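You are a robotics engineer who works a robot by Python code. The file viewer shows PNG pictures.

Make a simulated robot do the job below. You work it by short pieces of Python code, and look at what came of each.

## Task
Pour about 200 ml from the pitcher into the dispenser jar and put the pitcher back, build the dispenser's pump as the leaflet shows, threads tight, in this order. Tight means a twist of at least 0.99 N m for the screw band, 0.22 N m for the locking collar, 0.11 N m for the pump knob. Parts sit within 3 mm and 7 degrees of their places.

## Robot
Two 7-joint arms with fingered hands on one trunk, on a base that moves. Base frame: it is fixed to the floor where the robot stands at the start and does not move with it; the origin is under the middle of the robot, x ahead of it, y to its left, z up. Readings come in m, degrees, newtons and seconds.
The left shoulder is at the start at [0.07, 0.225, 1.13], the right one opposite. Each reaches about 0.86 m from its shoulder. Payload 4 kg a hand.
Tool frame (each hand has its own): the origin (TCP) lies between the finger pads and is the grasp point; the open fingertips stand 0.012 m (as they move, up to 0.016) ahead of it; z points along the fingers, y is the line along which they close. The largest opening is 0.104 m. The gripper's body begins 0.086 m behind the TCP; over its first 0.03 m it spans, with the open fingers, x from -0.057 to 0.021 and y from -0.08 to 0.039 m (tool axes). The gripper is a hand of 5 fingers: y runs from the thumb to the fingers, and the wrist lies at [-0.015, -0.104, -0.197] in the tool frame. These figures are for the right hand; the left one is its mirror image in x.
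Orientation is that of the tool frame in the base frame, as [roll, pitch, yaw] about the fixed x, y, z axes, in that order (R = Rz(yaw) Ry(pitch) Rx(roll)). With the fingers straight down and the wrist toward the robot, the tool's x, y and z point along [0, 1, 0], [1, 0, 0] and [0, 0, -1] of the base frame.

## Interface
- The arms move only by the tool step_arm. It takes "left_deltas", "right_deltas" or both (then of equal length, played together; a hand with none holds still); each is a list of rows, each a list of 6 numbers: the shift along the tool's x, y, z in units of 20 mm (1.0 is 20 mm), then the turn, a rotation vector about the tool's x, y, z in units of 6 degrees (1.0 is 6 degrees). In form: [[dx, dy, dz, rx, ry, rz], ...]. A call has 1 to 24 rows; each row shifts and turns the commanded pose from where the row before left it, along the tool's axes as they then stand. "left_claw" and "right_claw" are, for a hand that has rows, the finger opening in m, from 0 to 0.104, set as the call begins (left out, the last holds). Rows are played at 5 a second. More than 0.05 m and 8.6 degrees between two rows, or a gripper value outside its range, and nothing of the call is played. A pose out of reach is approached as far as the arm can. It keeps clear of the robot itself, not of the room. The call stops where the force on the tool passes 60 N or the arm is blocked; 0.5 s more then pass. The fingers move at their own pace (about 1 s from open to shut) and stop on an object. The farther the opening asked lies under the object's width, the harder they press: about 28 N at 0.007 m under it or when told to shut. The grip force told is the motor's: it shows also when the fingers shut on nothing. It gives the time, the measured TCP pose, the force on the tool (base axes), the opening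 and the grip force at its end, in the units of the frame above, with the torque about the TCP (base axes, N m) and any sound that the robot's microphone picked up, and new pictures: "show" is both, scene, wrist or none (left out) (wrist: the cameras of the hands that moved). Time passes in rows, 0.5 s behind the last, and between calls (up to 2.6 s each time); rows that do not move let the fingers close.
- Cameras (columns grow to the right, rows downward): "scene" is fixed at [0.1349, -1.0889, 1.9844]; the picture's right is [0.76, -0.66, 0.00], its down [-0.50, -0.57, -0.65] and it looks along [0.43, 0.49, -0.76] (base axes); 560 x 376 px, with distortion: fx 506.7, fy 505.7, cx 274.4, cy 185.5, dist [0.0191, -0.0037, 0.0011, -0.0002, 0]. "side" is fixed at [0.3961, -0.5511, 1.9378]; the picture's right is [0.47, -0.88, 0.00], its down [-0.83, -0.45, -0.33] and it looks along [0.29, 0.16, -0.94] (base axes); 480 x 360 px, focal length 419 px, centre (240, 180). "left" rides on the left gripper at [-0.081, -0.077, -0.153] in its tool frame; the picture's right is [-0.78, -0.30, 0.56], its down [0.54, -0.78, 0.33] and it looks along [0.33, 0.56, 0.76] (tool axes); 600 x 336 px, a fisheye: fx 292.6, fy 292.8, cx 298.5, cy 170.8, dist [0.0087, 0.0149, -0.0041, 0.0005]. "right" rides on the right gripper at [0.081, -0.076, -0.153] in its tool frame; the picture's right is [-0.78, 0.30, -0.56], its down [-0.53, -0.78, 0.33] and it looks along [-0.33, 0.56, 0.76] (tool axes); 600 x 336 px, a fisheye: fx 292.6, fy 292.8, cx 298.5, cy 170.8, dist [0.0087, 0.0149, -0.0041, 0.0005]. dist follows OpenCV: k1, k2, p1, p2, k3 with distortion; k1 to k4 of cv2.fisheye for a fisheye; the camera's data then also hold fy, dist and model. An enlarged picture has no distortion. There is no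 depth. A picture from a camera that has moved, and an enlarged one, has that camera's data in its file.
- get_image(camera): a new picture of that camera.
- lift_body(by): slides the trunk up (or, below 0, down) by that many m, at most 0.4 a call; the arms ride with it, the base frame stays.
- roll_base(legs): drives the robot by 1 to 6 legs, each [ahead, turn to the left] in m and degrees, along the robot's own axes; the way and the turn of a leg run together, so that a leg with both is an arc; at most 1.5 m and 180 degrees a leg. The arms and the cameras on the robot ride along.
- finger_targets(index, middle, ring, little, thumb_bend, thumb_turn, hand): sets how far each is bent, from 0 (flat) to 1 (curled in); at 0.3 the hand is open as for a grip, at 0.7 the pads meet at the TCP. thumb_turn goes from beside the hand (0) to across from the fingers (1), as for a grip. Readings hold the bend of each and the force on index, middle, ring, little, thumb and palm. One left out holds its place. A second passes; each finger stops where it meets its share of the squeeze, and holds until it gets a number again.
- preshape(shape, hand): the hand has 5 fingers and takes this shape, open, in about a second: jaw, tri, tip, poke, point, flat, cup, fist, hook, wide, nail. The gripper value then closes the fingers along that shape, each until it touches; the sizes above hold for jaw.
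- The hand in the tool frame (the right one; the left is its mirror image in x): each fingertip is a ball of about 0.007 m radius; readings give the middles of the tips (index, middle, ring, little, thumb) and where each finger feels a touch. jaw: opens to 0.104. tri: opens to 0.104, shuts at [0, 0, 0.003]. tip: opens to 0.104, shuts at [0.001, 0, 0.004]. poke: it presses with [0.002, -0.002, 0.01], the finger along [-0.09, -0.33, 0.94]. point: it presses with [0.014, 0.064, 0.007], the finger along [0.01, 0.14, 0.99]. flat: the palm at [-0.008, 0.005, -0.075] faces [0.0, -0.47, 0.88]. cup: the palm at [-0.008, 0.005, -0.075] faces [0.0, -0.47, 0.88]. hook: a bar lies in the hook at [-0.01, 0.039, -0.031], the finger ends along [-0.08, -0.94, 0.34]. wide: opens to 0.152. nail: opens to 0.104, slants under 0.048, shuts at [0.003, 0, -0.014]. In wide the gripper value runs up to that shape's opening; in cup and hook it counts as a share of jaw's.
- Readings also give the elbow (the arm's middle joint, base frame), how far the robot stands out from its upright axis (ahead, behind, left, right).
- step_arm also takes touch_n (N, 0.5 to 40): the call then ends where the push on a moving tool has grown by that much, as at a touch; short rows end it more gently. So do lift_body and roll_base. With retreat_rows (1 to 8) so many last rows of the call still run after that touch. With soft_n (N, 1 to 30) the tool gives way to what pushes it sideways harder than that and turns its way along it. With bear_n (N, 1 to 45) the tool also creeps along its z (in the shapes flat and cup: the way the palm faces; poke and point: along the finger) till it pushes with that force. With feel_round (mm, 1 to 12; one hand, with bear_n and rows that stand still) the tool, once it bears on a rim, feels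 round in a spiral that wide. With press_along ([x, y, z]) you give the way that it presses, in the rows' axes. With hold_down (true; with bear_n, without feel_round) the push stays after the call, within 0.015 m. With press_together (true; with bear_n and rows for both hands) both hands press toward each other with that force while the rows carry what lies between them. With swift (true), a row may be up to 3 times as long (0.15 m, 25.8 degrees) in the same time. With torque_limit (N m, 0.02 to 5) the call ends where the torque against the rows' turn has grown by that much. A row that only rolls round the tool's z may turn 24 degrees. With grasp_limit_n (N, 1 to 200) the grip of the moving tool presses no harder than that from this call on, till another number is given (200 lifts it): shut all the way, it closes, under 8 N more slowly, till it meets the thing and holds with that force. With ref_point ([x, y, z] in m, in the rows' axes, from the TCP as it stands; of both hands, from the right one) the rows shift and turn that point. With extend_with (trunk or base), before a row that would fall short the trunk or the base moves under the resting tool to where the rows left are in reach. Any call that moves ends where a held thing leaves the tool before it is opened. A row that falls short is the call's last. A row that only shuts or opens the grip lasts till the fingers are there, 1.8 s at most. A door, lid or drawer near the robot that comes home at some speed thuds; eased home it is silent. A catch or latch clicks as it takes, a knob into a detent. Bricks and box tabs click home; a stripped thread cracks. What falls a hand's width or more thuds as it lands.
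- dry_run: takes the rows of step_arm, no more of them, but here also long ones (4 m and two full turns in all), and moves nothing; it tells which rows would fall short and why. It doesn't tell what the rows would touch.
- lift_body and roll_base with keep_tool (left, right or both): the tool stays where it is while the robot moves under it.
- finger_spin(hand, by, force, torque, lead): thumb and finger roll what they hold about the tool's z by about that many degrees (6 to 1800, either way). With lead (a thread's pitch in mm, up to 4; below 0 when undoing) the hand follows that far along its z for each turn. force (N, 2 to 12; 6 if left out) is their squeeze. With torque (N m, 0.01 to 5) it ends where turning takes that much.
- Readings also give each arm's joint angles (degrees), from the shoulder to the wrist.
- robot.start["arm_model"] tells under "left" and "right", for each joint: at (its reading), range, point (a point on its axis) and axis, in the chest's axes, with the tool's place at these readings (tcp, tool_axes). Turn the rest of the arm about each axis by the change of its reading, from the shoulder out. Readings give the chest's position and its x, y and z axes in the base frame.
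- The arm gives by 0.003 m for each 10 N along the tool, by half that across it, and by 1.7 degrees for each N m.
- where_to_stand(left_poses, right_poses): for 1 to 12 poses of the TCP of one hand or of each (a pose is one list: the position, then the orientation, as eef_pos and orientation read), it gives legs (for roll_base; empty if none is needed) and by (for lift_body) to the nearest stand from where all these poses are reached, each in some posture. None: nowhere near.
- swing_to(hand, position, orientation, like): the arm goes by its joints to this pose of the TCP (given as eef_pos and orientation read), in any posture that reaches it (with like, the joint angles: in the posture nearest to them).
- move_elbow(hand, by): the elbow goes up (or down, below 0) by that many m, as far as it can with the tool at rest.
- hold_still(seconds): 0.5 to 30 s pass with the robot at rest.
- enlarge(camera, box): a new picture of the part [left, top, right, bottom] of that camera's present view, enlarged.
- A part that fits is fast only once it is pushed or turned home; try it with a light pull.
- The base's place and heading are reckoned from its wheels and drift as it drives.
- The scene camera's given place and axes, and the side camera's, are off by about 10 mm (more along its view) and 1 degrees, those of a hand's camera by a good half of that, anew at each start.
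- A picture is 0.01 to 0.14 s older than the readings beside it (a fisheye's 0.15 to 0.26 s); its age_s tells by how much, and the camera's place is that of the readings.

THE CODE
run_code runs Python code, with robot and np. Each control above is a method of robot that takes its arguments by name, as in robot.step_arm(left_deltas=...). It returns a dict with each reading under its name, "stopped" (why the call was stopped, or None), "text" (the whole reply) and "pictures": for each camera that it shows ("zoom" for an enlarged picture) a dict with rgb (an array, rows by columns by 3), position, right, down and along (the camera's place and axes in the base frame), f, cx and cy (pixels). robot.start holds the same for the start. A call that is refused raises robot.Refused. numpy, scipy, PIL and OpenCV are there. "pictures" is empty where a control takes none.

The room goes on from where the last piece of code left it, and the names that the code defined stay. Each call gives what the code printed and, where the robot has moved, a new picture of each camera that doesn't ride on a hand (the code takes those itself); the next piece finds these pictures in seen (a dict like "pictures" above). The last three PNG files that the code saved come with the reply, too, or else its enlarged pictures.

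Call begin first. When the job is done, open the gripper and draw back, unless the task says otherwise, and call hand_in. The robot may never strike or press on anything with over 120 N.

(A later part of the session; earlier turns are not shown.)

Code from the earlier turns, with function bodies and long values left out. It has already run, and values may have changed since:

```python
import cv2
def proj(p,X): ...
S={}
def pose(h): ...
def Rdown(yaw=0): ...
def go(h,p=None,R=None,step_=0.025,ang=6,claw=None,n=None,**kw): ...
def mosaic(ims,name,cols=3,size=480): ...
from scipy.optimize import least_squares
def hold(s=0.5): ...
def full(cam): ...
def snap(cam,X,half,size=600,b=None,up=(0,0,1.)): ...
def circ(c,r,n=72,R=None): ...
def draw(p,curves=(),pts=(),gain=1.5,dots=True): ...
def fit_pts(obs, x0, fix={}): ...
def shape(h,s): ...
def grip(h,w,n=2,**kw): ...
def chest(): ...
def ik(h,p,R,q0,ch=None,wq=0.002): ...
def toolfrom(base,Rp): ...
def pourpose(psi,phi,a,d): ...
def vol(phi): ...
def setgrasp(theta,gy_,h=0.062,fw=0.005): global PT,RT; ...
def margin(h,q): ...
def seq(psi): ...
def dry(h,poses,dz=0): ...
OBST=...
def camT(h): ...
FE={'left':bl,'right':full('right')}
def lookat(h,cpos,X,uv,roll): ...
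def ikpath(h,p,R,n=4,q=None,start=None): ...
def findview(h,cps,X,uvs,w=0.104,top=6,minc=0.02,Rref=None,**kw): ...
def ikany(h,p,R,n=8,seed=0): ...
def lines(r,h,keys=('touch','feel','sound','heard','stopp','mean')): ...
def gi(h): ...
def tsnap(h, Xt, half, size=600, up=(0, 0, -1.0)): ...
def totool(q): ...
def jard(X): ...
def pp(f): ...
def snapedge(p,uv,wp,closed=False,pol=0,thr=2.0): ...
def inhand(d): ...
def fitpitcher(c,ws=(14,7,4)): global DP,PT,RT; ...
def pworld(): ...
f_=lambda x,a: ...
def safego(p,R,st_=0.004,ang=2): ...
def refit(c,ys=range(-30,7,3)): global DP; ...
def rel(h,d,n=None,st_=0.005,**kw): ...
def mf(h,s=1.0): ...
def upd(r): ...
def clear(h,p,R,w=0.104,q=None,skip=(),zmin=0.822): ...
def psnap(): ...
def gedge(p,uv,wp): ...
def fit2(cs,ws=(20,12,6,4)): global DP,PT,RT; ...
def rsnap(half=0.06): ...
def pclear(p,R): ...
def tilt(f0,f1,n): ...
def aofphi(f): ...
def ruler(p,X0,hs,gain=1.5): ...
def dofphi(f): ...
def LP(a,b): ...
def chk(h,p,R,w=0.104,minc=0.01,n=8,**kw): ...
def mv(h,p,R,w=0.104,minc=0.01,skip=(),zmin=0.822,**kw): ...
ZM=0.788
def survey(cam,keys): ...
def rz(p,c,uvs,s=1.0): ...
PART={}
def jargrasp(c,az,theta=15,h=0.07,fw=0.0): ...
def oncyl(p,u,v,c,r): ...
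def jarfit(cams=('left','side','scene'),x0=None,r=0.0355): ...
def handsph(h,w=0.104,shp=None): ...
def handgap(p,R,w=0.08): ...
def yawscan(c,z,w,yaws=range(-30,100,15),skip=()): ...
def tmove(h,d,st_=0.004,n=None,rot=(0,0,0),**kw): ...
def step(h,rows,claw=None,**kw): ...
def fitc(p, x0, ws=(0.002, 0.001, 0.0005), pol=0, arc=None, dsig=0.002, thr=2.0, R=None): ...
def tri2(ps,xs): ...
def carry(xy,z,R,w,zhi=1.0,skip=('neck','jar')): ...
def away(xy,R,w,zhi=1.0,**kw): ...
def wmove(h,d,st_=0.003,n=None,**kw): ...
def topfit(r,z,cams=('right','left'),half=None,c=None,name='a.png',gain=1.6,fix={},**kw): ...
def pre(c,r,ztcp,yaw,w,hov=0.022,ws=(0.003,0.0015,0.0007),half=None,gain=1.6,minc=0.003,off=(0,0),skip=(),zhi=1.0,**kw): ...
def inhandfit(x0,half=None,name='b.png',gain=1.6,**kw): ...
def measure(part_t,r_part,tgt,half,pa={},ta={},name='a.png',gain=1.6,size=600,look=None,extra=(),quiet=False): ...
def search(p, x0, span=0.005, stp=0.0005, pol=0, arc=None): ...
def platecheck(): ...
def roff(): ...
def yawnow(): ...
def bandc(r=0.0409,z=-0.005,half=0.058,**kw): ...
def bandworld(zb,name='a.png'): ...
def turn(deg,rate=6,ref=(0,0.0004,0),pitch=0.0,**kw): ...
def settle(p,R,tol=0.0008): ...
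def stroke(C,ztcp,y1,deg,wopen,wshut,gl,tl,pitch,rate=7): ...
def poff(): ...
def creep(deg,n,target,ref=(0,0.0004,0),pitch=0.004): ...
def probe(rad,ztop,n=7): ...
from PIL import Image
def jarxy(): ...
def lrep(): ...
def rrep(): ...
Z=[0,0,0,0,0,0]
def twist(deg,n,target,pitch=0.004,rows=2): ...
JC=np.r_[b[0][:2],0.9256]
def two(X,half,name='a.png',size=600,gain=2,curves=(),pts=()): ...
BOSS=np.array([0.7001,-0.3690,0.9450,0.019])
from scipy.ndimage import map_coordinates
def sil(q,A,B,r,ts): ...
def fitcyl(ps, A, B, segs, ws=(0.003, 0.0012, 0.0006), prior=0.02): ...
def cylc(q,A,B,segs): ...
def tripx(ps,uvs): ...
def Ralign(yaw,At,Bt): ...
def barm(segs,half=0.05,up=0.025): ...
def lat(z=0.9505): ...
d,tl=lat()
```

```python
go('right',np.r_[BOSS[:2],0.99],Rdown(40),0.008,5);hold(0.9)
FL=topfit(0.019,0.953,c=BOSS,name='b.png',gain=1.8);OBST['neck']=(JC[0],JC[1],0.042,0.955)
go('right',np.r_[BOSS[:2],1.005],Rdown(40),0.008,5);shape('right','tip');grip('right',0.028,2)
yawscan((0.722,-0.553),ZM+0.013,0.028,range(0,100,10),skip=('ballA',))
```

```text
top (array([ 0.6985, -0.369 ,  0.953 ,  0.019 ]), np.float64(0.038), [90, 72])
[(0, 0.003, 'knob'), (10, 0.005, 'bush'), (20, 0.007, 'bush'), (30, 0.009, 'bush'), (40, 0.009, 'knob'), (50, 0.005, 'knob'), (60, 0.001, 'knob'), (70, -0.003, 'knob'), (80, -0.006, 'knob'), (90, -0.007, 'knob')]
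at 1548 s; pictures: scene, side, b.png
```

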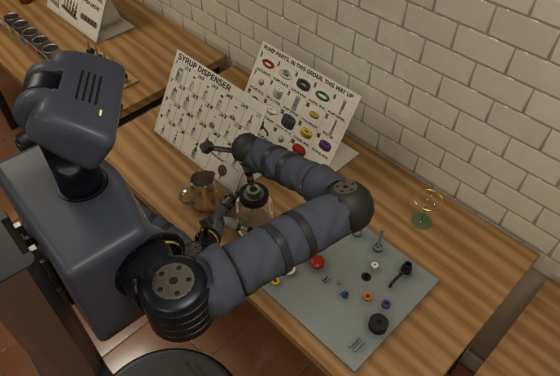

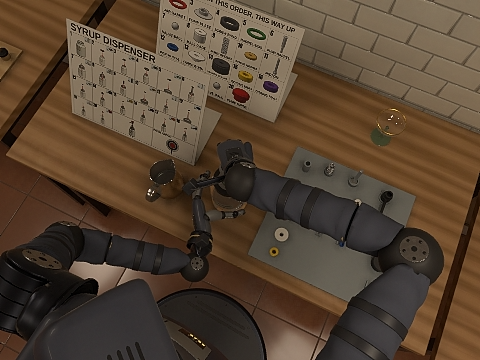

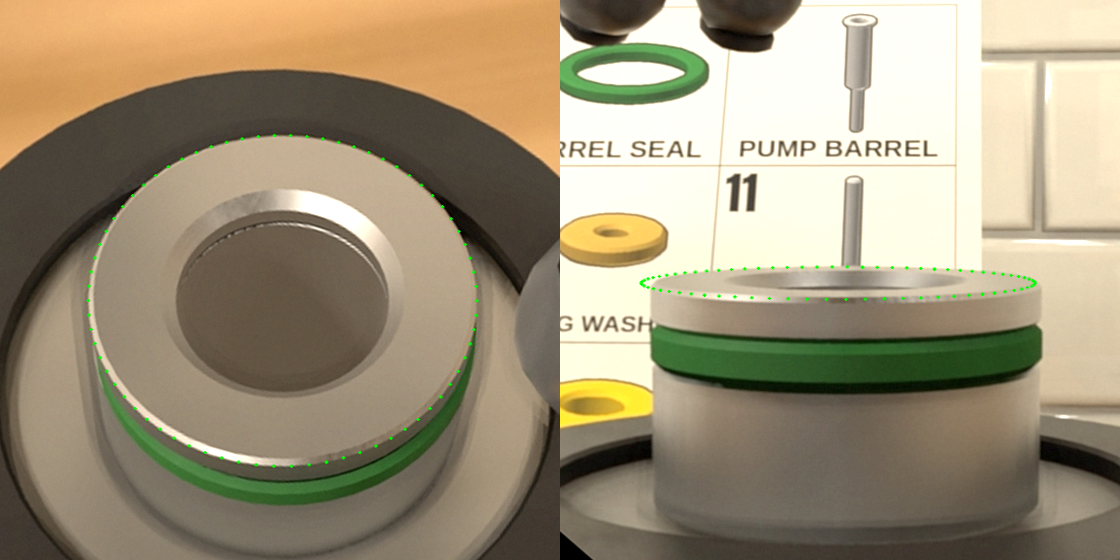

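```python
def fitsph(q,X,r,ws=(0.003,0.0012,0.0005)):
    X=np.array(X,float);im=cv2.GaussianBlur(np.sqrt(q['rgb'].astype(np.float32)+4)*12,(0,0),1.2);o=q['position']
    for w in ws:
        D=np.linalg.norm(X-o);u=(X-o)/D;e1=np.cross(u,[0,0,1.]);e1/=np.linalg.norm(e1);e2=np.cross(u,e1);P=[]
        for a in np.linspace(0,2*np.pi,72,endpoint=False):
            n=e1*np.cos(a)+e2*np.sin(a);ss=np.linspace(-w,w,41);uv=proj(q,X+(r+ss[:,None])*n)
            pf=np.stack([map_coordinates(im[...,c],[uv[:,1],uv[:,0]],order=1) for c in range(3)],1);g=np.linalg.norm(np.gradient(pf,axis=0),axis=1);j=g[1:-1].argmax()+1
            P.append((r+ss[j])*np.array([np.cos(a),np.sin(a)]))
        P=np.array(P);s=least_squares(lambda x:np.r_[(np.linalg.norm(P-x[:2],axis=1)-r-x[2])/0.00015,x[2]/0.0004],np.zeros(3),x_scale=1e-3,loss='cauchy');X=X+s.x[0]*e1+s.x[1]*e2
    cv=np.array([X+(r+s.x[2])*(e1*np.cos(a)+e2*np.sin(a)) for a in np.linspace(0,2*np.pi,36,endpoint=False)])
    return X,r+s.x[2],int((np.abs(s.fun[:-1])<1.5).sum()),cv
def ballz(q,X,z):
    o=q['position'];return o+(X-o)*(z-o[2])/(X[2]-o[2])
R=Rdown(33);bA=np.array([0.722,-0.553,ZM+0.0058])
away(bA[:2],R,0.028,1.005);mv('right',np.r_[bA[:2],ZM+0.04],R,0.028,0.004,skip=('ballA',),zmin=0.7,step_=0.012);hold(1)
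q=snap('right',bA,0.03,700);X,r,n,cv=fitsph(q,bA,0.0058);X=ballz(q,X,ZM+r);p,R=q['tool'];print(X,r,n,R.T@(X-p),S['right_fingertips'])
Image.fromarray(draw(q,[cv],p+np.array(S['right_fingertips'])@R.T,gain=2)).save('a.png')
```

```text
[ 0.7211 -0.5532  0.7938] 0.005821254238850818 59 [-0.0017 -0.0015  0.0339] [[0.0003, 0.0214, 0.0043], [-0.0094, -0.0045, -0.0468], [-0.0246, -0.0068, -0.055], [-0.0361, -0.0083, -0.0607], [0.0004, -0.0225, 0.0026]]
at 1555 s; pictures: scene, side, a.png
```

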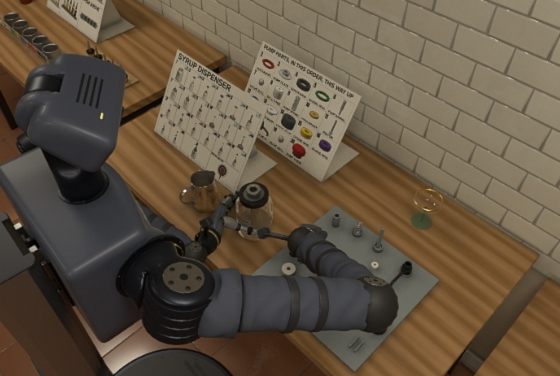

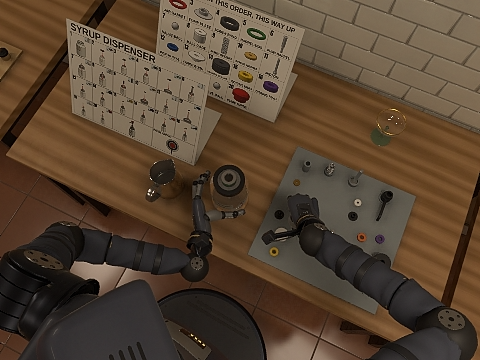

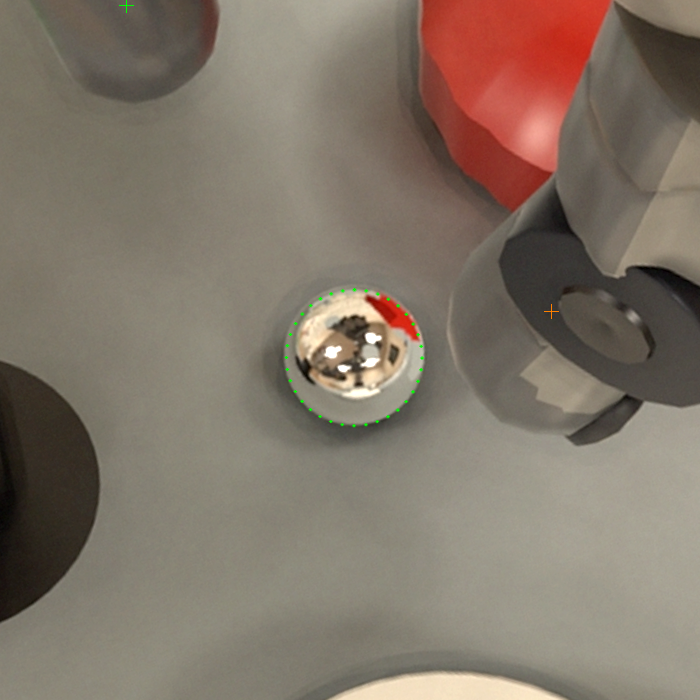

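```python
xt=R.T@(X-p);tmove('right',[xt[0]-0.0005,xt[1]+0.0007,p[2]-(ZM+0.0145)],0.005,touch_n=2);hold(0.9)
def ballt(Xt,name='a.png',z=None):
    b=full('right');p,R=b['tool'];X0=p+R@np.asarray(Xt,float);q=snap('right',X0,0.025,600,b);X,r,n,cv=fitsph(q,X0,0.0059)
    if z: X=ballz(q,X,z)
    xt=R.T@(X-p);print('ball in tool',xt,round(r,4),n,'z',p[2])
    if name: Image.fromarray(draw(q,[cv],p+np.array(S['right_fingertips'])@R.T,gain=2)).save(name)
    return xt
xt=ballt([0.0005,-0.0007,0.0086],None,ZM+0.0059)
r=tmove('right',[xt[0]-0.0005,xt[1]+0.0007,0.004],0.0007,touch_n=1.5);hold(0.5);print(S['right_eef_pos'],S['right_mean force'])
xt=ballt([0.0005,-0.0007,0.006],'a.png',ZM+0.0059)
```

```text
ball in tool [ 0.0014 -0.0016  0.008 ] 0.0058 62 z 0.801889398136276
STOP: stopped in row 4 (right hand): the force on the tool changed by as much as was asked
[0.7234, -0.5539, 0.8007] [0.06, 0.46, 0.2]
ball in tool [ 0.0015 -0.0016  0.0068] 0.0058 66 z 0.800666727761437
at 1559 s; pictures: scene, side, a.png
```

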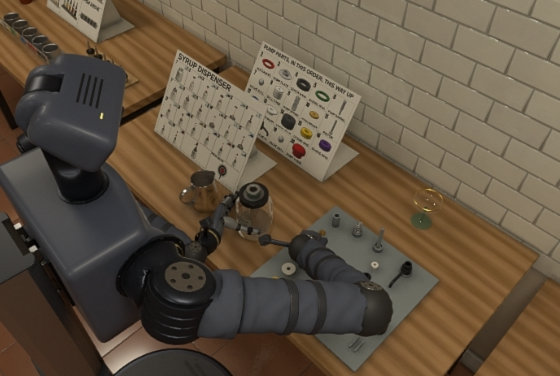

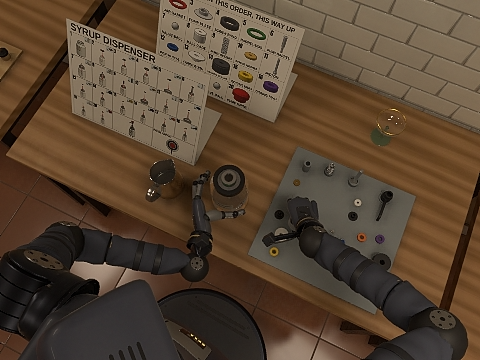

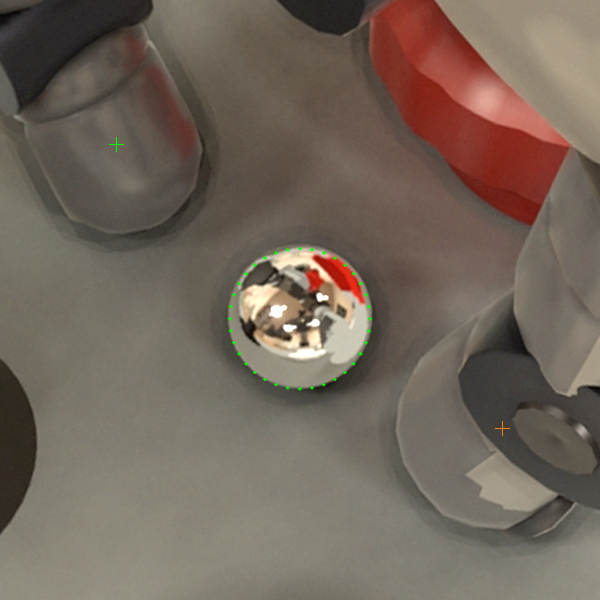

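```python
tmove('right',[0.0006,-0.0006,0],n=1);step('right',[Z]*6,0.0,grasp_limit_n=3,bear_n=1);hold(0.4);rrep();print(S.get('right_touch'),S['right_fingertips'])
xt=ballt([0.001,-0.0007,0.006],None)
wmove('right',[0,0,0.004],0.002);hold(0.5);rrep();print(S.get('right_touch'));xt=ballt(xt,'a.png')
hold(3);rrep();print(S.get('right_touch'),S['right_fingertips']);xt=ballt(xt,'b.png')
```

```text
Traceback (most recent call last):
  File "code144", line 1, in <module>
    tmove('right',[0.0006,-0.0006,0],n=1);step('right',[Z]*6,0.0,grasp_limit_n=3,bear_n=1);hold(0.4);rrep();print(S.get('right_touch'),S['right_fingertips'])
                                                                                           ~~~~^^^^^
  File "code16", line 3, in hold
    def hold(s=0.5): return upd(robot.hold_still(seconds=s))
                                ~~~~~~~~~~~~~~~~^^^^^^^^^^^
Refused: 0.4 is not a number from 0.5 to 30
at 1562 s; pictures: scene, side
```

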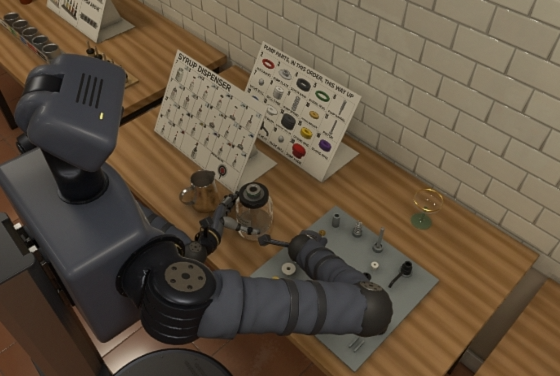

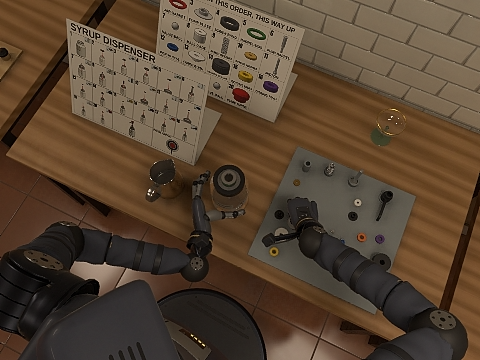

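```python
hold(0.5);rrep();print(S.get('right_touch'),S['right_fingertips'])
xt=ballt([0.001,-0.0007,0.006],None)
wmove('right',[0,0,0.004],0.002);hold(0.5);rrep();print(S.get('right_touch'));xt=ballt(xt,'a.png')
hold(3);rrep();print(S.get('right_touch'),S['right_fingertips']);xt=ballt(xt,'b.png')
```

```text
yaw 33.2 z 0.8001 w 0.004 gf 2.7 ff [4.7, 0.0, 0.0, 0.1, 4.5, 0.0] F [-0.4, 0.6, 0.6] M [-0.02, 0.0, -0.03] | LM [-0.02, 0.0, 0.02] Lff [0.0, 0.0, 0.1, 0.0, 0.1, 0.1]
[[0.0003, 0.0048, 0.0062], None, None, None, [0.0003, -0.0061, 0.0042]] [[0.0013, 0.011, 0.0045], [-0.0086, -0.0042, -0.0526], [-0.0245, -0.0056, -0.06], [-0.0358, -0.0075, -0.0661], [-0.001, -0.0117, 0.003]]
ball in tool [ 0.0015 -0.0013  0.0066] 0.006 32 z 0.800464621908661
yaw 33.1 z 0.8038 w 0.004 gf 3.6 ff [4.1, 0.0, 0.0, 0.0, 4.1, 0.1] F [0.8, 0.2, 0.0] M [0.0, -0.01, 0.02] | LM [0.03, 0.0, 0.01] Lff [0.0, 0.0, 0.1, 0.0, 0.0, 0.0]
[[-0.0004, 0.0054, 0.006], None, None, None, [-0.0007, -0.0059, 0.0051]]
ball in tool [ 0.0018 -0.0023  0.0072] 0.0058 41 z 0.8041224017100015
yaw 33.2 z 0.8038 w 0.0011 gf 2.4 ff [4.1, 0.1, 0.0, 0.0, 4.2, 0.1] F [-1.1, -1.0, -0.1] M [0.03, -0.01, 0.0] | LM [-0.01, -0.02, -0.03] Lff [0.0, 0.1, 0.0, 0.0, 0.2, 0.1]
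[[0.0009, 0.0063, 0.006], None, None, None, [-0.0002, -0.0049, 0.0055]] [[0.0013, 0.011, 0.0045], [-0.0086, -0.0042, -0.0526], [-0.0248, -0.0065, -0.0603], [-0.0358, -0.0075, -0.0661], [0.0003, -0.011, 0.0038]]
ball in tool [-0.     -0.0039  0.007 ] 0.0059 43 z 0.8040883314781351
at 1567 s; pictures: scene, side, a.png, b.png
```

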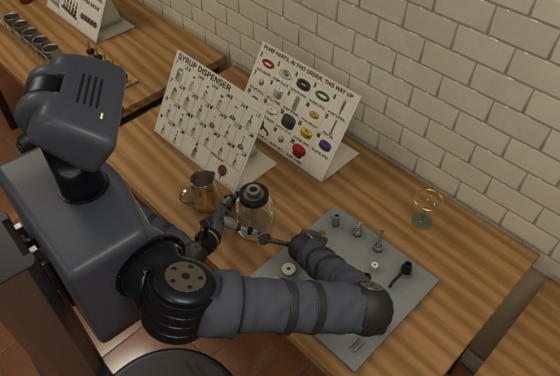

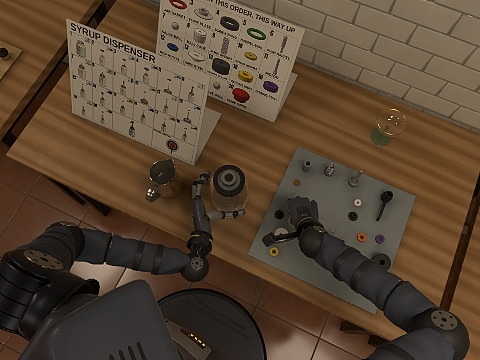

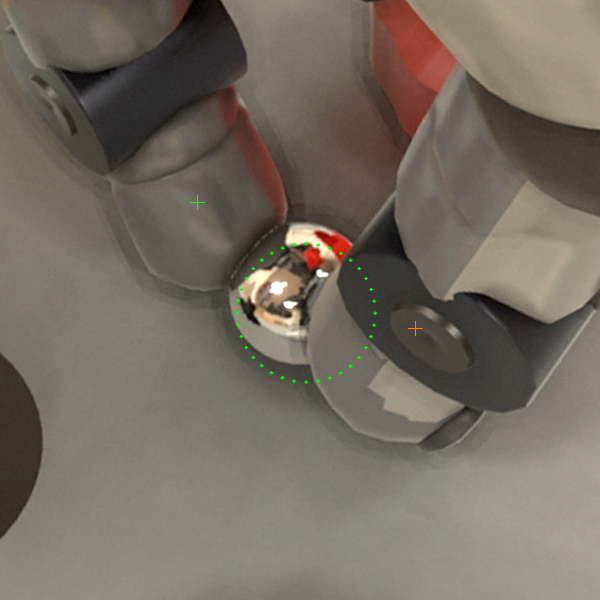

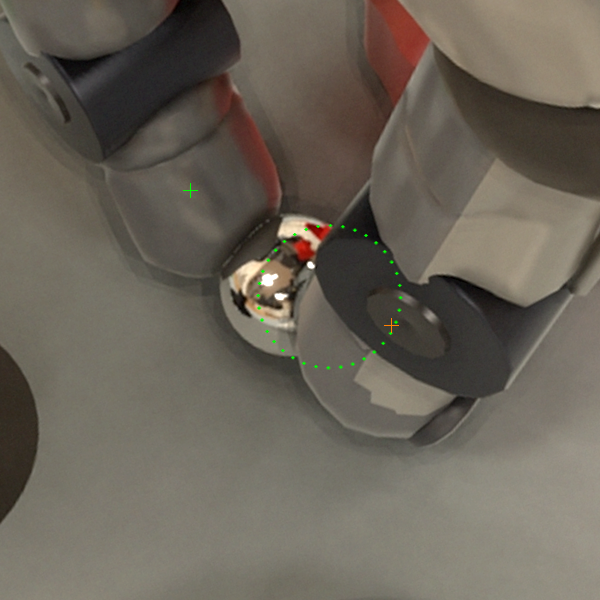

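```python
del OBST['ballA'];MO=np.array([0.6995,-0.3693,0.9535]);xb=np.array([0.001,-0.0003,0.0065]);R=Rdown(70)
carry(MO[:2]-(R@xb)[:2],0.970,R,0.012,zhi=0.99);hold(0.8);rrep();p,R=pose('right')
two(MO+[0,0,0.005],0.028,size=700,curves=[circ(MO,0.0105),circ(MO-[0,0,0.0005],0.019)],pts=[p+R@xb]);
```

```text
yaw 69.7 z 0.9683 w 0.0028 gf 3.4 ff [3.9, 0.0, 0.1, 0.1, 3.8, 0.1] F [0.5, 0.6, 0.8] M [0.05, 0.02, 0.0] | LM [0.01, -0.03, 0.0] Lff [0.0, 0.1, 0.0, 0.0, 0.1, 0.0]
at 1574 s; pictures: scene, side, a.png
```

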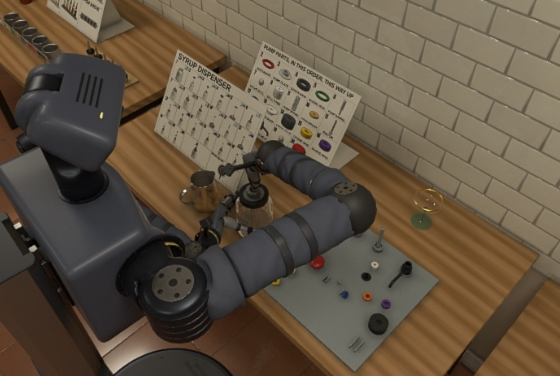

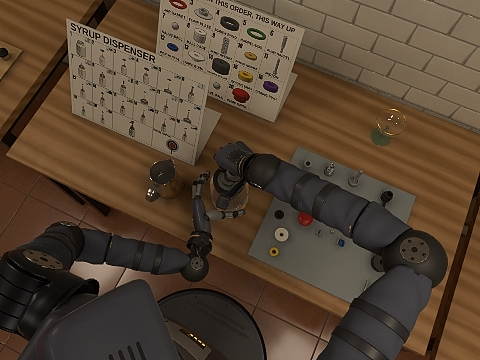

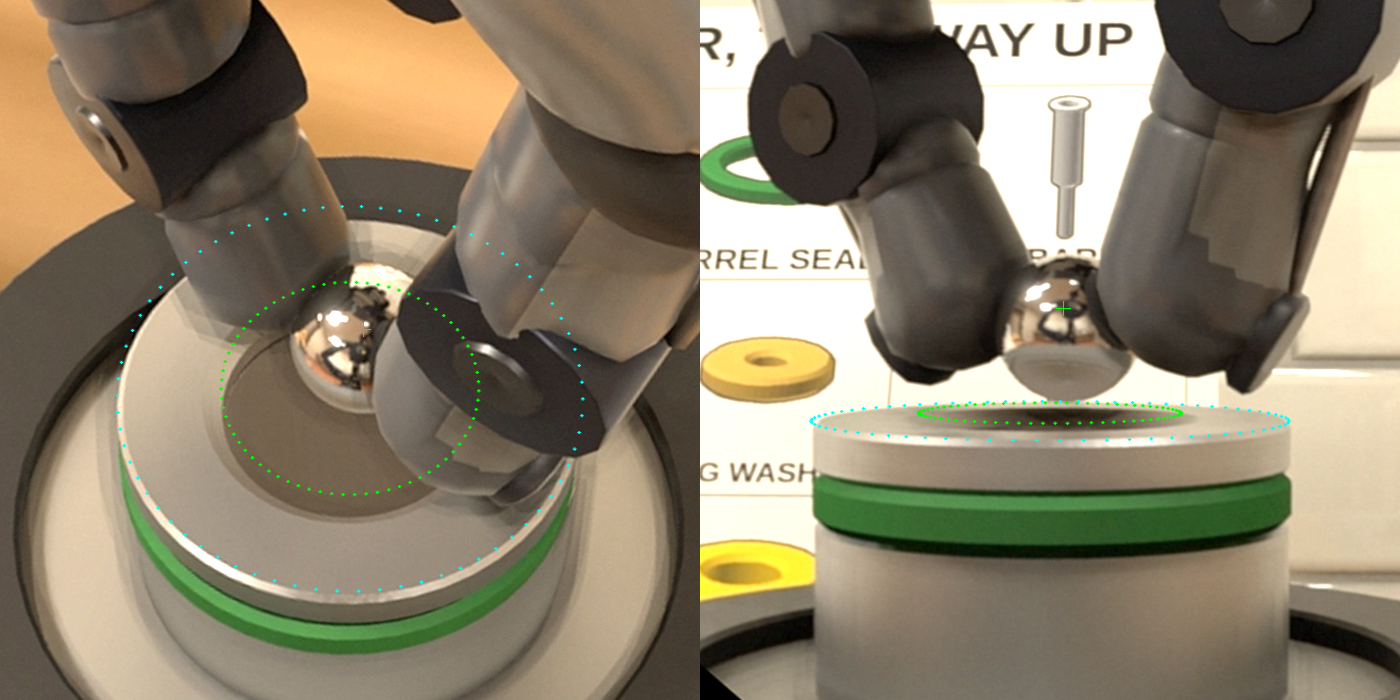

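```python
wmove('right',[-0.001,0.0012,0],n=1);r=grip('right',0.022,3);print([l for l in r['text'].split('\n') if 'sound' in l.lower() or 'hear' in l.lower()],r['stopped']);rrep()
wmove('right',[0,0,0.03],0.008);grip('right',0.07,2);hold(0.5)
# pose from which the right camera looks straight down the bore
def boreview(h=0.13,yaw=70):
    t,Rn=camT('right');R=Rdown(yaw);return np.r_[MO[:2],MO[2]+h]-R@t,R
for yaw in (40,70,100):
    p,R=boreview(0.19,yaw);print(yaw,p,clear('right',p,R,0.07),handgap(p,R,0.07),ikpath('right',p,R,3))
print(FE['right'].keys() if hasattr(FE['right'],'keys') else '')
two(MO,0.03);
```

```text
!! heard: thud
['heard: thud'] None
yaw 70.0 z 0.9690 w 0.0243 gf 0.1 ff [0.0, 0.0, 0.1, 0.0, 0.0, 0.0] F [0.3, -0.2, 0.1] M [0.0, 0.01, -0.01] | LM [-0.03, 0.01, 0.02] Lff [0.0, 0.1, 0.0, 0.1, 0.1, 0.0]
40 [ 0.8185 -0.3839  0.9869] (0.052, 'neck') 0.159 (array([  92.6518,    7.9181, -111.1893,   77.9688,   70.7852,  -39.7667,   44.2207]), np.float64(1.581815635540034e-05))
70 [ 0.8099 -0.3224  0.9869] (0.051, 'leaf1') 0.143 (array([  84.9012,   -0.0954, -100.326 ,   59.8534,   99.4089,  -42.236 ,  -14.1652]), np.float64(8.855847211904902e-05))
100 [ 0.7716 -0.2735  0.9869] (0.048, 'leaf1') 0.123 (array([ 79.5782, -12.5588, -90.0171,  40.2768, 112.0263, -60.1504, -56.5168]), np.float64(0.0017329284594198803))
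dict_keys(['position', 'right', 'down', 'along', 'f', 'cx', 'cy', 'fy', 'dist', 'model', 'age_s', 'rgb', 'cam', 'tool'])
at 1579 s; pictures: scene, side, a.png
```

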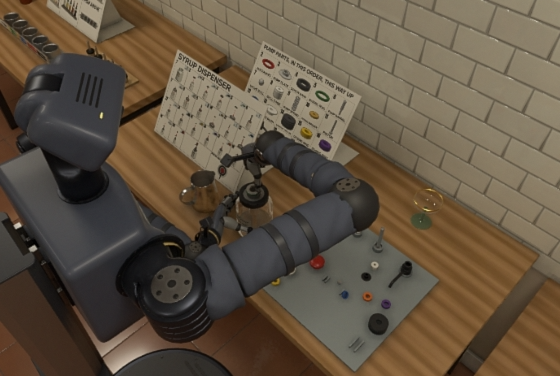

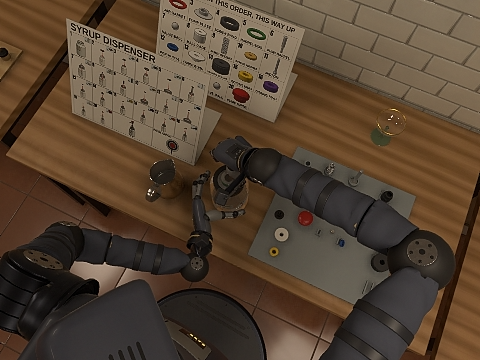

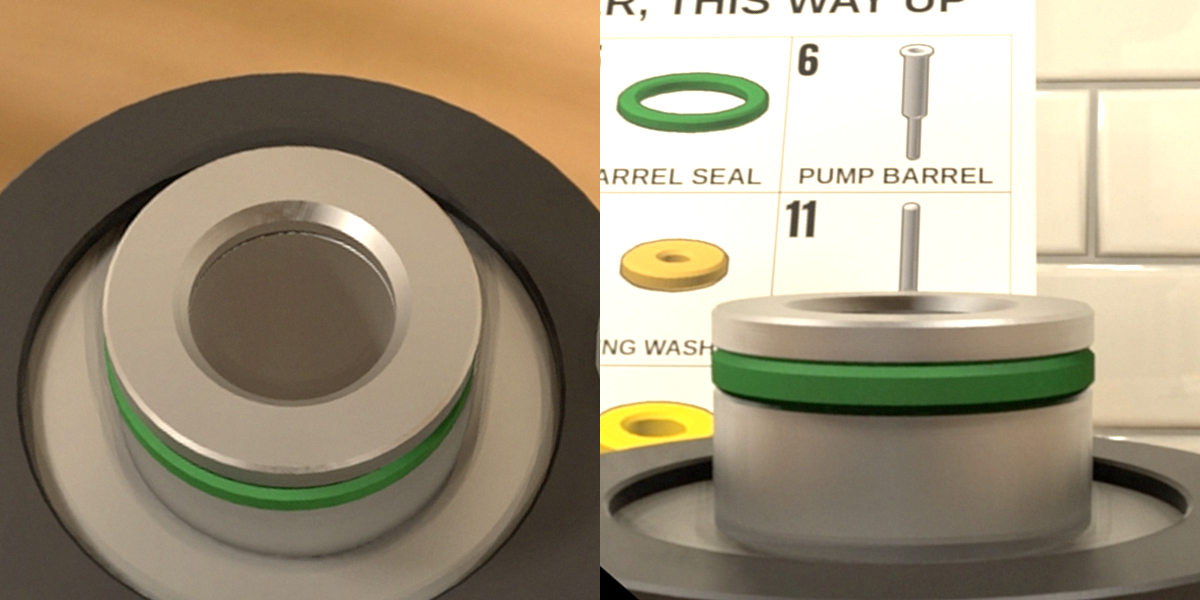

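```python
def lookbore(name='a.png',h=0.17,yaw=40,gain=3):
    p,R=boreview(h,yaw);p0,R0=pose('right');w=max(S['right_gripper_width'],0.02)
    mv('right',np.r_[p[:2],max(p0[2],1.0)],R,w,0.012,step_=0.02);mv('right',p,R,w,0.012,step_=0.015);hold(0.9)
    q=snap('right',MO,0.022,700,up=(1,0,0));Image.fromarray(draw(q,[circ(MO,0.0105),circ(MO-[0,0,0.095],0.0105)],gain=gain)).save(name);print(q['position'][:2]-MO[:2]);return q
q=lookbore()
```

```text
[-0.0007 -0.0005]
at 1583 s; pictures: scene, side, a.png
```

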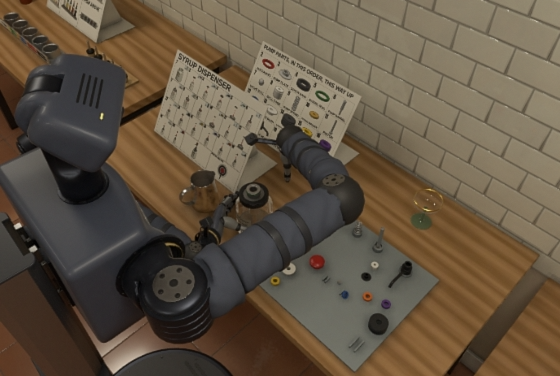

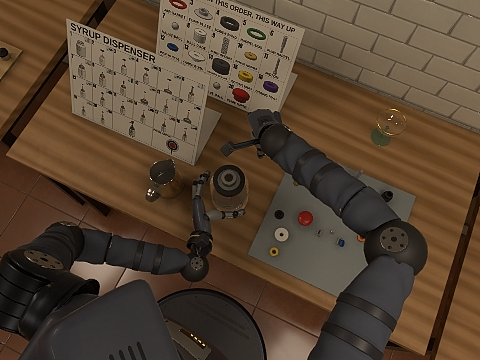

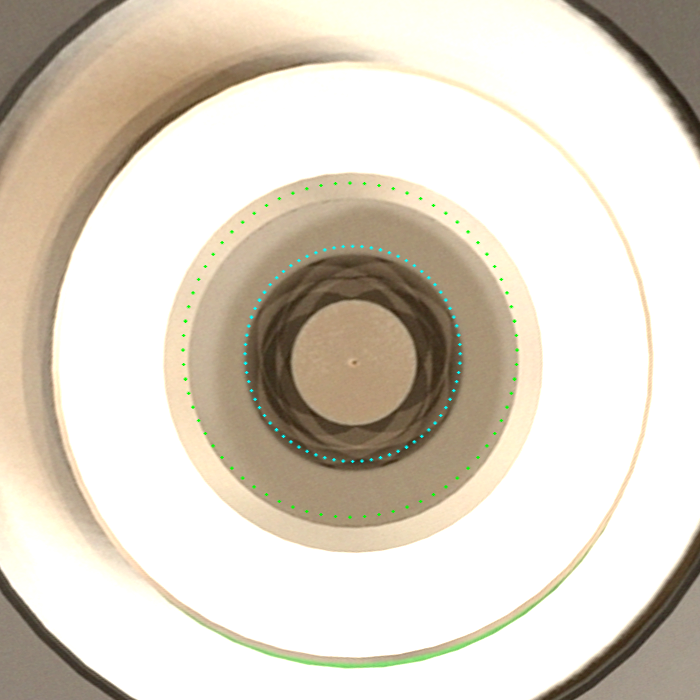

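```python
cg=PART['cage'].copy();OBST['spout2']=(0.86,-0.757,0.008,0.822);OBST['spout3']=(0.84,-0.757,0.008,0.822);OBST['teeB']=(0.8155,-0.6995,0.014,0.801);OBST['teeA']=(0.7204,-0.5154,0.014,0.801)
yawscan(cg,0.8045,0.034,range(-60,131,15),skip=('cage',))
for y in (-30,0,30,60,90,105):
    q,e=ikpath('right',np.r_[cg[:2],0.8045],Rdown(y),4);print(y,q.round(0),round(e,1))
```

```text
[(-60, 0.013, 'teeB'), (-45, 0.007, 'teeB'), (-30, 0.001, 'teeB'), (-15, -0.005, 'teeB'), (0, -0.007, 'teeB'), (15, -0.007, 'teeB'), (30, -0.004, 'teeB'), (45, 0.001, 'teeB'), (60, 0.002, 'piston'), (75, -0.008, 'piston'), (90, -0.016, 'piston'), (105, -0.009, 'piston'), (120, -0.003, 'piston')]
-30 [  72.   28. -113.   72.   39.  -57.  105.] 0.0
0 [  73.   35. -114.   74.   37.  -36.   79.] 0.0
30 [  76.   35. -119.   67.   85.  -14.   12.] 0.0
60 [ 61.  33. -87.  49. 116. -42. -65.] 0.0
90 [  64.   12.  -82.    7.  123.  -73. -110.] 4.9
105 [  65.   11.  -85.    7.  122.  -79. -120.] 23.1
at 1583 s; pictures: none, as the robot has not moved
```

```python
OBST['piston']=(0.907,-0.6605,0.0055,0.886);OBST['pcup']=(0.907,-0.6605,0.014,0.803);OBST['teeB']=(0.8155,-0.6995,0.007,0.801)
yawscan(cg,0.8045,0.032,range(30,70,5),skip=('cage',))
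d=pre(cg,0.0096,0.8045,48,0.032,hov=0.025,off=(0.0005,0.0004),gain=1.6,skip=('cage',),zhi=1.0,half=0.05);print(d)
q=snap('right',cg[:3],0.02,600);Image.fromarray(draw(q,gain=1.5)).save('b.png')
```

```text
[(30, 0.003, 'teeB'), (35, 0.005, 'teeB'), (40, 0.007, 'teeB'), (45, 0.008, 'teeB'), (50, 0.01, 'teeB'), (55, 0.011, 'piston'), (60, 0.008, 'piston'), (65, 0.006, 'piston')]
every row is in reach (0.009, 'piston')
seen [ 0.8537 -0.6956  0.8044] 0.2 57 in tool [-0.0001 -0.0017  0.027 ]
[-0.0006 -0.0011  0.0269]
at 1593 s; pictures: scene, side, a.png, b.png
```

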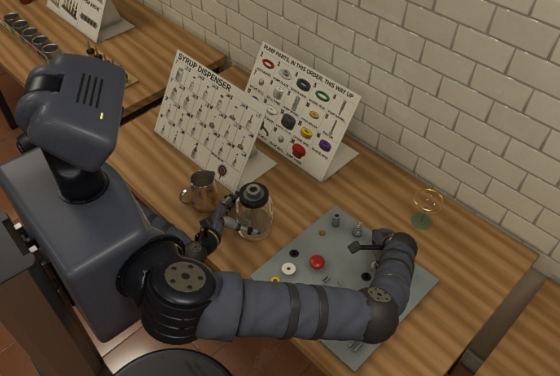

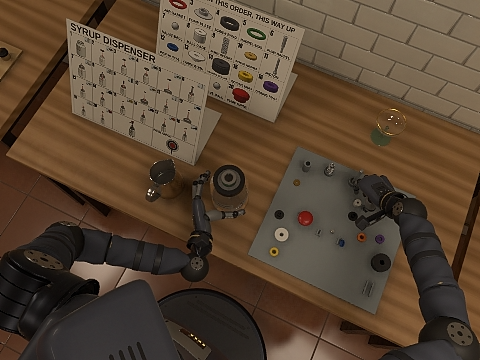

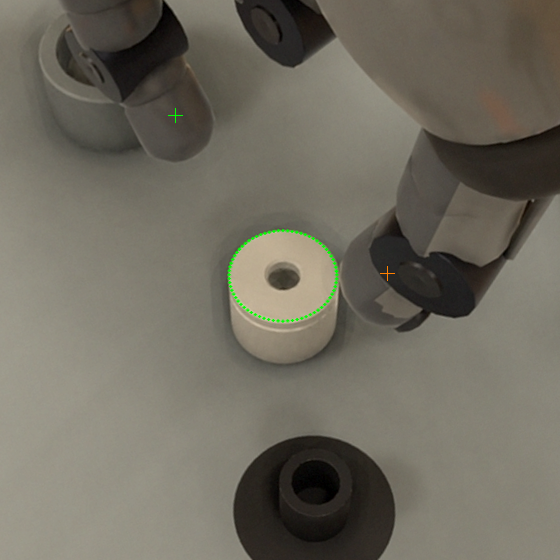

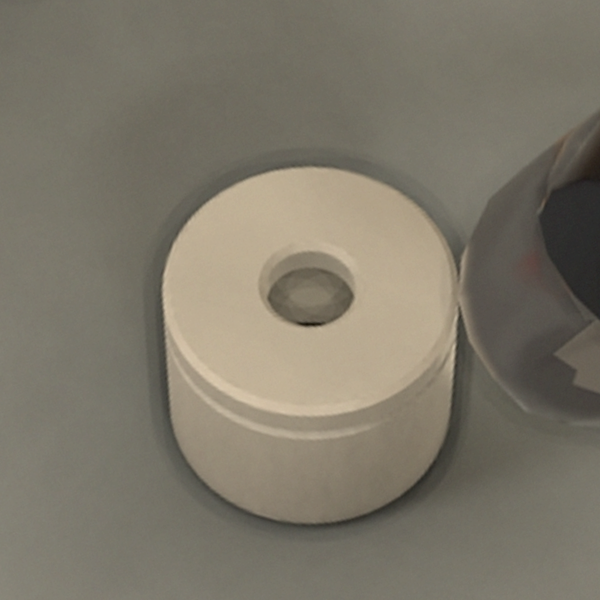

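```python
tmove('right',d+[0,0,0.0003],0.005,touch_n=2);hold(0.5)
x=inhandfit([0.0005,-0.0007,0.0003,0.0097],name=None,dsig=0.0004,ws=(0.002,0.001,0.0005),arc=(70,180));print(S['right_eef_pos'])
if np.linalg.norm(x[:2]-[0.0005,-0.0007])>0.001: tmove('right',np.r_[x[:2]-[0.0005,-0.0007],0],n=1)
grip('right',0.0,6,grasp_limit_n=4);hold(0.5);rrep();print(S.get('right_touch'),S['right_fingertips'])
wmove('right',[0,0,0.012],0.004);x=inhandfit(x,name='a.png',dsig=0.0004,ws=(0.0015,0.0007,0.0004),arc=(70,180),gain=1.5);rrep()
```

```text
in hand [ 0.0006  0.0004 -0.0003  0.0097] 0.05 57
[0.8543, -0.6964, 0.8025]
yaw 47.7 z 0.8024 w 0.0158 gf 4.0 ff [3.9, 0.0, 0.0, 0.0, 4.0, 0.0] F [0.5, -0.4, 0.2] M [0.04, 0.02, 0.02] | LM [-0.05, 0.01, 0.03] Lff [0.0, 0.1, 0.1, 0.0, 0.0, 0.0]
[[0.0005, 0.0078, 0.0036], None, None, None, [0.0004, -0.0103, 0.0029]] [[0.001, 0.0137, 0.0046], [-0.0086, -0.0033, -0.0551], [-0.0253, -0.0059, -0.0621], [-0.0367, -0.007, -0.067], [0.0005, -0.0167, 0.0029]]
in hand [ 0.0002 -0.0013  0.0003  0.0097] 0.04 53
yaw 47.7 z 0.8143 w 0.0146 gf 4.0 ff [4.2, 0.0, 0.1, 0.1, 4.2, 0.0] F [-0.2, -0.6, 0.0] M [-0.03, 0.01, 0.03] | LM [0.03, -0.06, -0.02] Lff [0.1, 0.1, 0.0, 0.0, 0.0, 0.0]
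at 1601 s; pictures: scene, side, a.png
```

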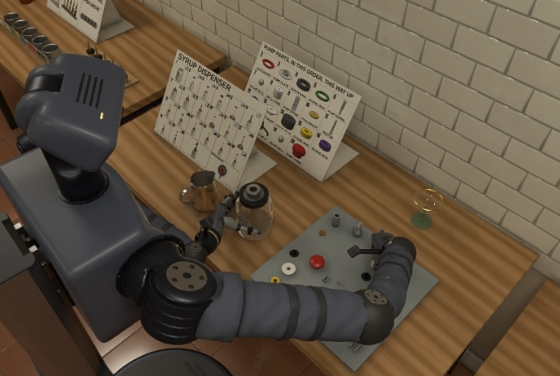

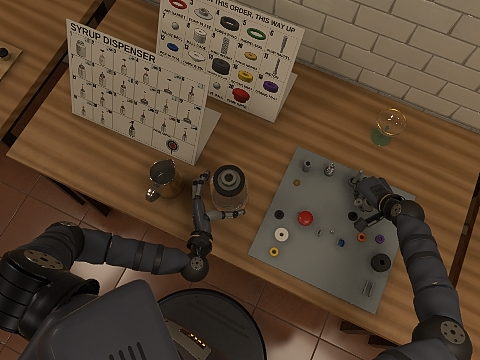

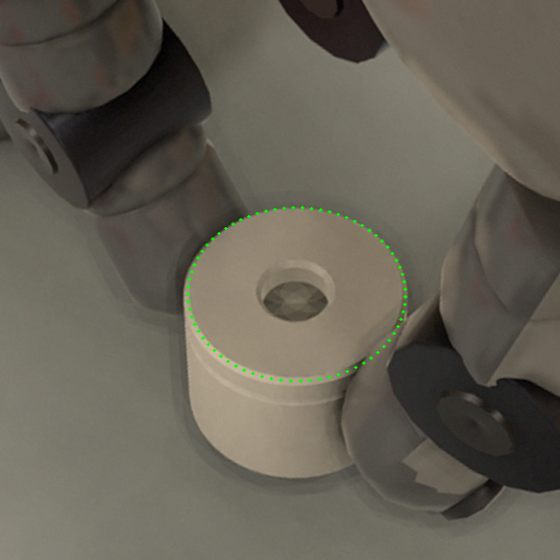

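```python
del OBST['cage'];pt=x.copy();R=Rdown(100);MO=np.array([0.6992,-0.3694,0.9533])
print(dry('right',[(np.r_[MO[:2],0.99],R),(np.r_[MO[:2],0.96],R)])[:40])
carry(MO[:2]-(R@np.r_[pt[:2],0])[:2],0.9725,R,0.02,zhi=0.995)
def nright(q,X): v=X[:3]-q['position'];n=np.array([v[1],-v[0],0]);return n/np.linalg.norm(n)
def flfit(q):
    if q['cam']=='left':
        a,b,e=fitcyl([q],MO-[0,0,0.001],MO-[0,0,0.0035],[(0,1,0.019)],ws=(0.002,0.001,0.0005),prior=0.004);C=(a+b)/2;C[2]=MO[2];return C,e,cylc(q,a,b,[(0,1,0.019)])[0]
    x0=search(q,np.r_[MO-[0,0,0.0003],0.019],0.0025,0.0005,arc=(50,180));x,e,n=fitc(q,x0,ws=(0.0008,0.0004),dsig=0.0003,arc=(40,180));return x[:3],(e,n),circ(x[:3],0.019)
def align(top_t,r,h,segs=None,tfit=flfit,look=None,half=0.026,name='a.png',size=700,gain=1.6,ws=(0.002,0.001,0.0005),wait=0.9):
    hold(wait);b=full('right');p,R=b['tool'];A=p+R@np.asarray(top_t,float)[:3];B=A-[0,0,h];look=B if look is None else look
    ps=[snap('right',look,half,size,b),snap('left',look,half,size)];rows=[];ims=[]
    for q in ps:
        sg=(segs or {}).get(q['cam'],[(0.15,0.92,r)]);a,b_,e=fitcyl([q],A,B,sg,ws=ws,prior=0.004);C,e2,cv=tfit(q);n=nright(q,C)
        rows.append((n[:2],(b_-C)@n,(a-b_)@n/h));print(q['cam'],'bottom off %.2f tilt %.1f'%(rows[-1][1]*1e3,np.degrees(rows[-1][2])),e,e2,C)
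        ims.append(draw(q,cylc(q,a,b_,sg)[:1]+[cv],gain=gain))
    N=np.array([k[0] for k in rows]);d=np.linalg.solve(N,[k[1] for k in rows]);tl=np.linalg.solve(N,[k[2] for k in rows]);print('offset mm',(d*1e3).round(2),'tilt',np.degrees(tl).round(1),'tcp',p);mosaic(ims,name,2,size);globals()['LAST']=ps;return d,tl
d,tl=align(pt,0.0098,0.0152)
```

```text
every row is in reach
right fingertips a
right bottom off -1.54 tilt -0.6 (0.04, 24, 32, 'dr -0.27') (0.03, 33) [ 0.6994 -0.3689  0.9531]
left bottom off -0.49 tilt 6.6 (0.09, 24, 32, 'dr -0.32') (0.0, 32, 32, 'dr -0.04') [ 0.6993 -0.3695  0.9533]
offset mm [-1.74  0.26] tilt [-6.4 -7.5] tcp [ 0.6981 -0.3677  0.9734]
at 1611 s; pictures: scene, side, a.png
```

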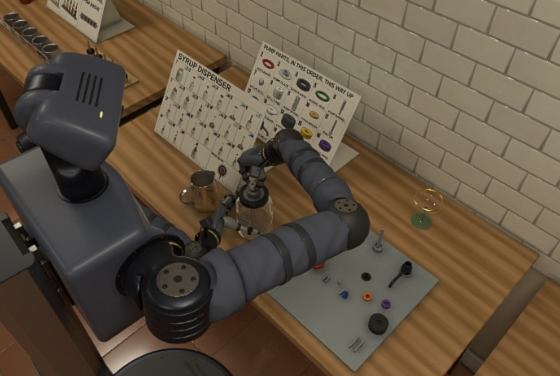

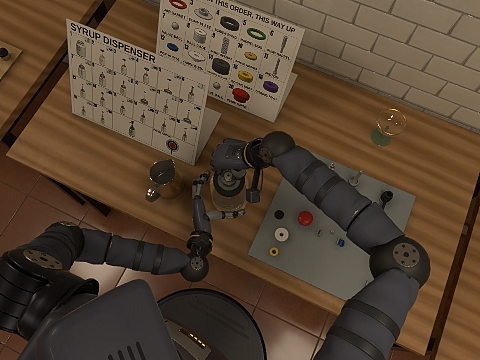

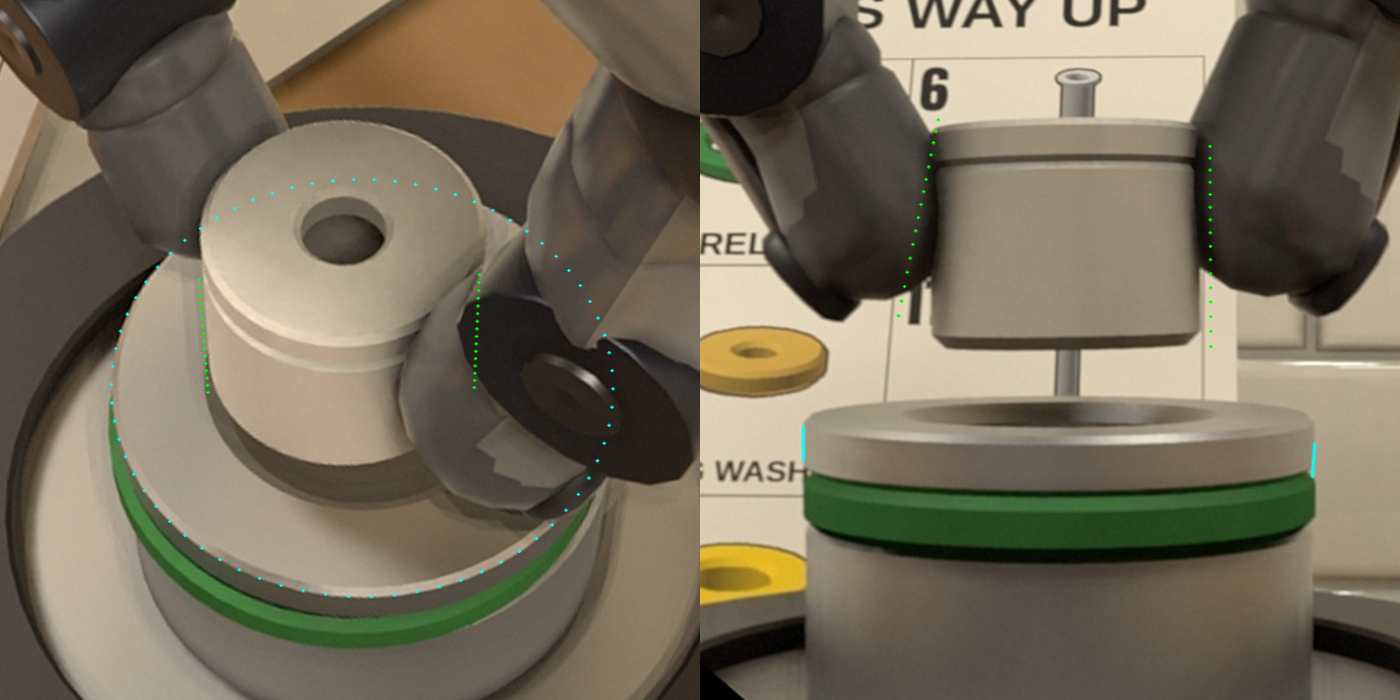

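```python
def sidefit(q,C,r,z0,z1,span=0.003,sides=(1,-1),dr=0.0005):
    # sideways place of an upright cylinder in one picture
    im=cv2.GaussianBlur(np.sqrt(q['rgb'].astype(np.float32)+4)*12,(0,0),1.3);n=nright(q,np.r_[C[:2],0]);v=np.array([n[1],-n[0],0]);v*=np.sign(v@(q['position']-np.r_[C[:2],0]))
    D=np.linalg.norm((q['position']-np.r_[C[:2],0])[:2]);k=r/D;ss=np.arange(-span-dr,span+dr+1e-9,0.00005);G={}
    for s in sides:
        g=[]
        for z in np.linspace(z0,z1,12):
            X=np.r_[C[:2],z]+r*(k*v+s*np.sqrt(1-k*k)*n);uv=proj(q,X+ss[:,None]*n);pf=np.stack([map_coordinates(im[...,c],[uv[:,1],uv[:,0]],order=1) for c in range(3)],1)
            g.append(np.sqrt(np.linalg.norm(np.gradient(pf,axis=0),axis=1)))
        G[s]=np.mean(g,0)
    m=int(round(dr/0.00005)) if len(sides)>1 else 0;best=(-1,0,0);M=int(round(dr/0.00005))
    for j in range(-m,m+1):
        sc=sum(np.roll(G[s],-s*j) for s in sides)[M:len(ss)-M];i=sc.argmax()
        if sc[i]>best[0]: best=(sc[i],ss[i+M],j*0.00005)
    Cn=np.r_[C[:2],0]+best[1]*n;rr=r+best[2]
    return Cn[:2],rr,np.array([Cn+[0,0,z]+rr*(k*v+s*np.sqrt(1-k*k)*n) for z in np.linspace(z0,z1,8) for s in sides])
def flfit(q):
    if q['cam']=='left':
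        C,rr,cv=sidefit(q,MO,0.019,MO[2]-0.0035,MO[2]-0.0012);return np.r_[C,MO[2]],round(rr,4),cv
    x0=search(q,np.r_[MO-[0,0,0.0003],0.019],0.0025,0.0005,arc=(30,130));x,e,n=fitc(q,x0,ws=(0.0008,0.0004),dsig=0.0003,arc=(30,130));return x[:3],(e,n),circ(x[:3],0.019)
def align(top_t,r,h,rng=(0.6,0.9),rside=(-1,),tfit=flfit,look=None,half=0.026,name='a.png',size=700,gain=1.6,wait=0.9,rtop=None):
    hold(wait);b=full('right');p,R=b['tool'];A=p+R@np.asarray(top_t,float)[:3];B=A-[0,0,h];look=B if look is None else look
    ps=[snap('right',look,half,size,b),snap('left',look,half,size)];rows=[];ims=[]
    for q in ps:
        C,e2,cv=tfit(q);n=nright(q,C)
        if q['cam']=='right' and rtop:
            x,e,k=fitc(q,np.r_[A,rtop],ws=(0.0015,0.0007,0.0004),dsig=0.0003,arc=(70,180));c=x[:2];cv1=circ(x[:3],rtop);rr=(e,k);print('   right-only offset mm',((x[:2]-C[:2])*1e3).round(1),'dz',round((x[2]-C[2])*1e3,1))
        else: c,rr,cv1=sidefit(q,A,r,A[2]-h*rng[1],A[2]-h*rng[0],sides=rside if q['cam']=='right' else (1,-1))
        rows.append((n[:2],(c-C[:2])@n[:2]));print(q['cam'],'side off %.2f'%(rows[-1][1]*1e3),rr,e2,C)
        ims.append(draw(q,[cv1,cv],gain=gain))
    N=np.array([k[0] for k in rows]);d=np.linalg.solve(N,[k[1] for k in rows]);print('offset mm',(d*1e3).round(2),'tcp',p);mosaic(ims,name,2,size);globals()['LAST']=ps;return d
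wmove('right',[0.0022,0.0008,-0.003],0.002);pt=np.array([0.0005,-0.0015,-0.0010])
d=align(pt,0.0098,0.0158,rng=(0.8,0.92),rtop=0.0097)
```

```text
right-only offset mm [0.3 0.2] dz 18.0
right side off 0.11 (0.04, 52) (0.03, 37) [ 0.6996 -0.3695  0.953 ]
left side off 0.23 0.00995 0.019 [ 0.6992 -0.3696  0.9533]
offset mm [-0.05 -0.24] tcp [ 0.7006 -0.3675  0.9703]
at 1612 s; pictures: scene, side, a.png
```

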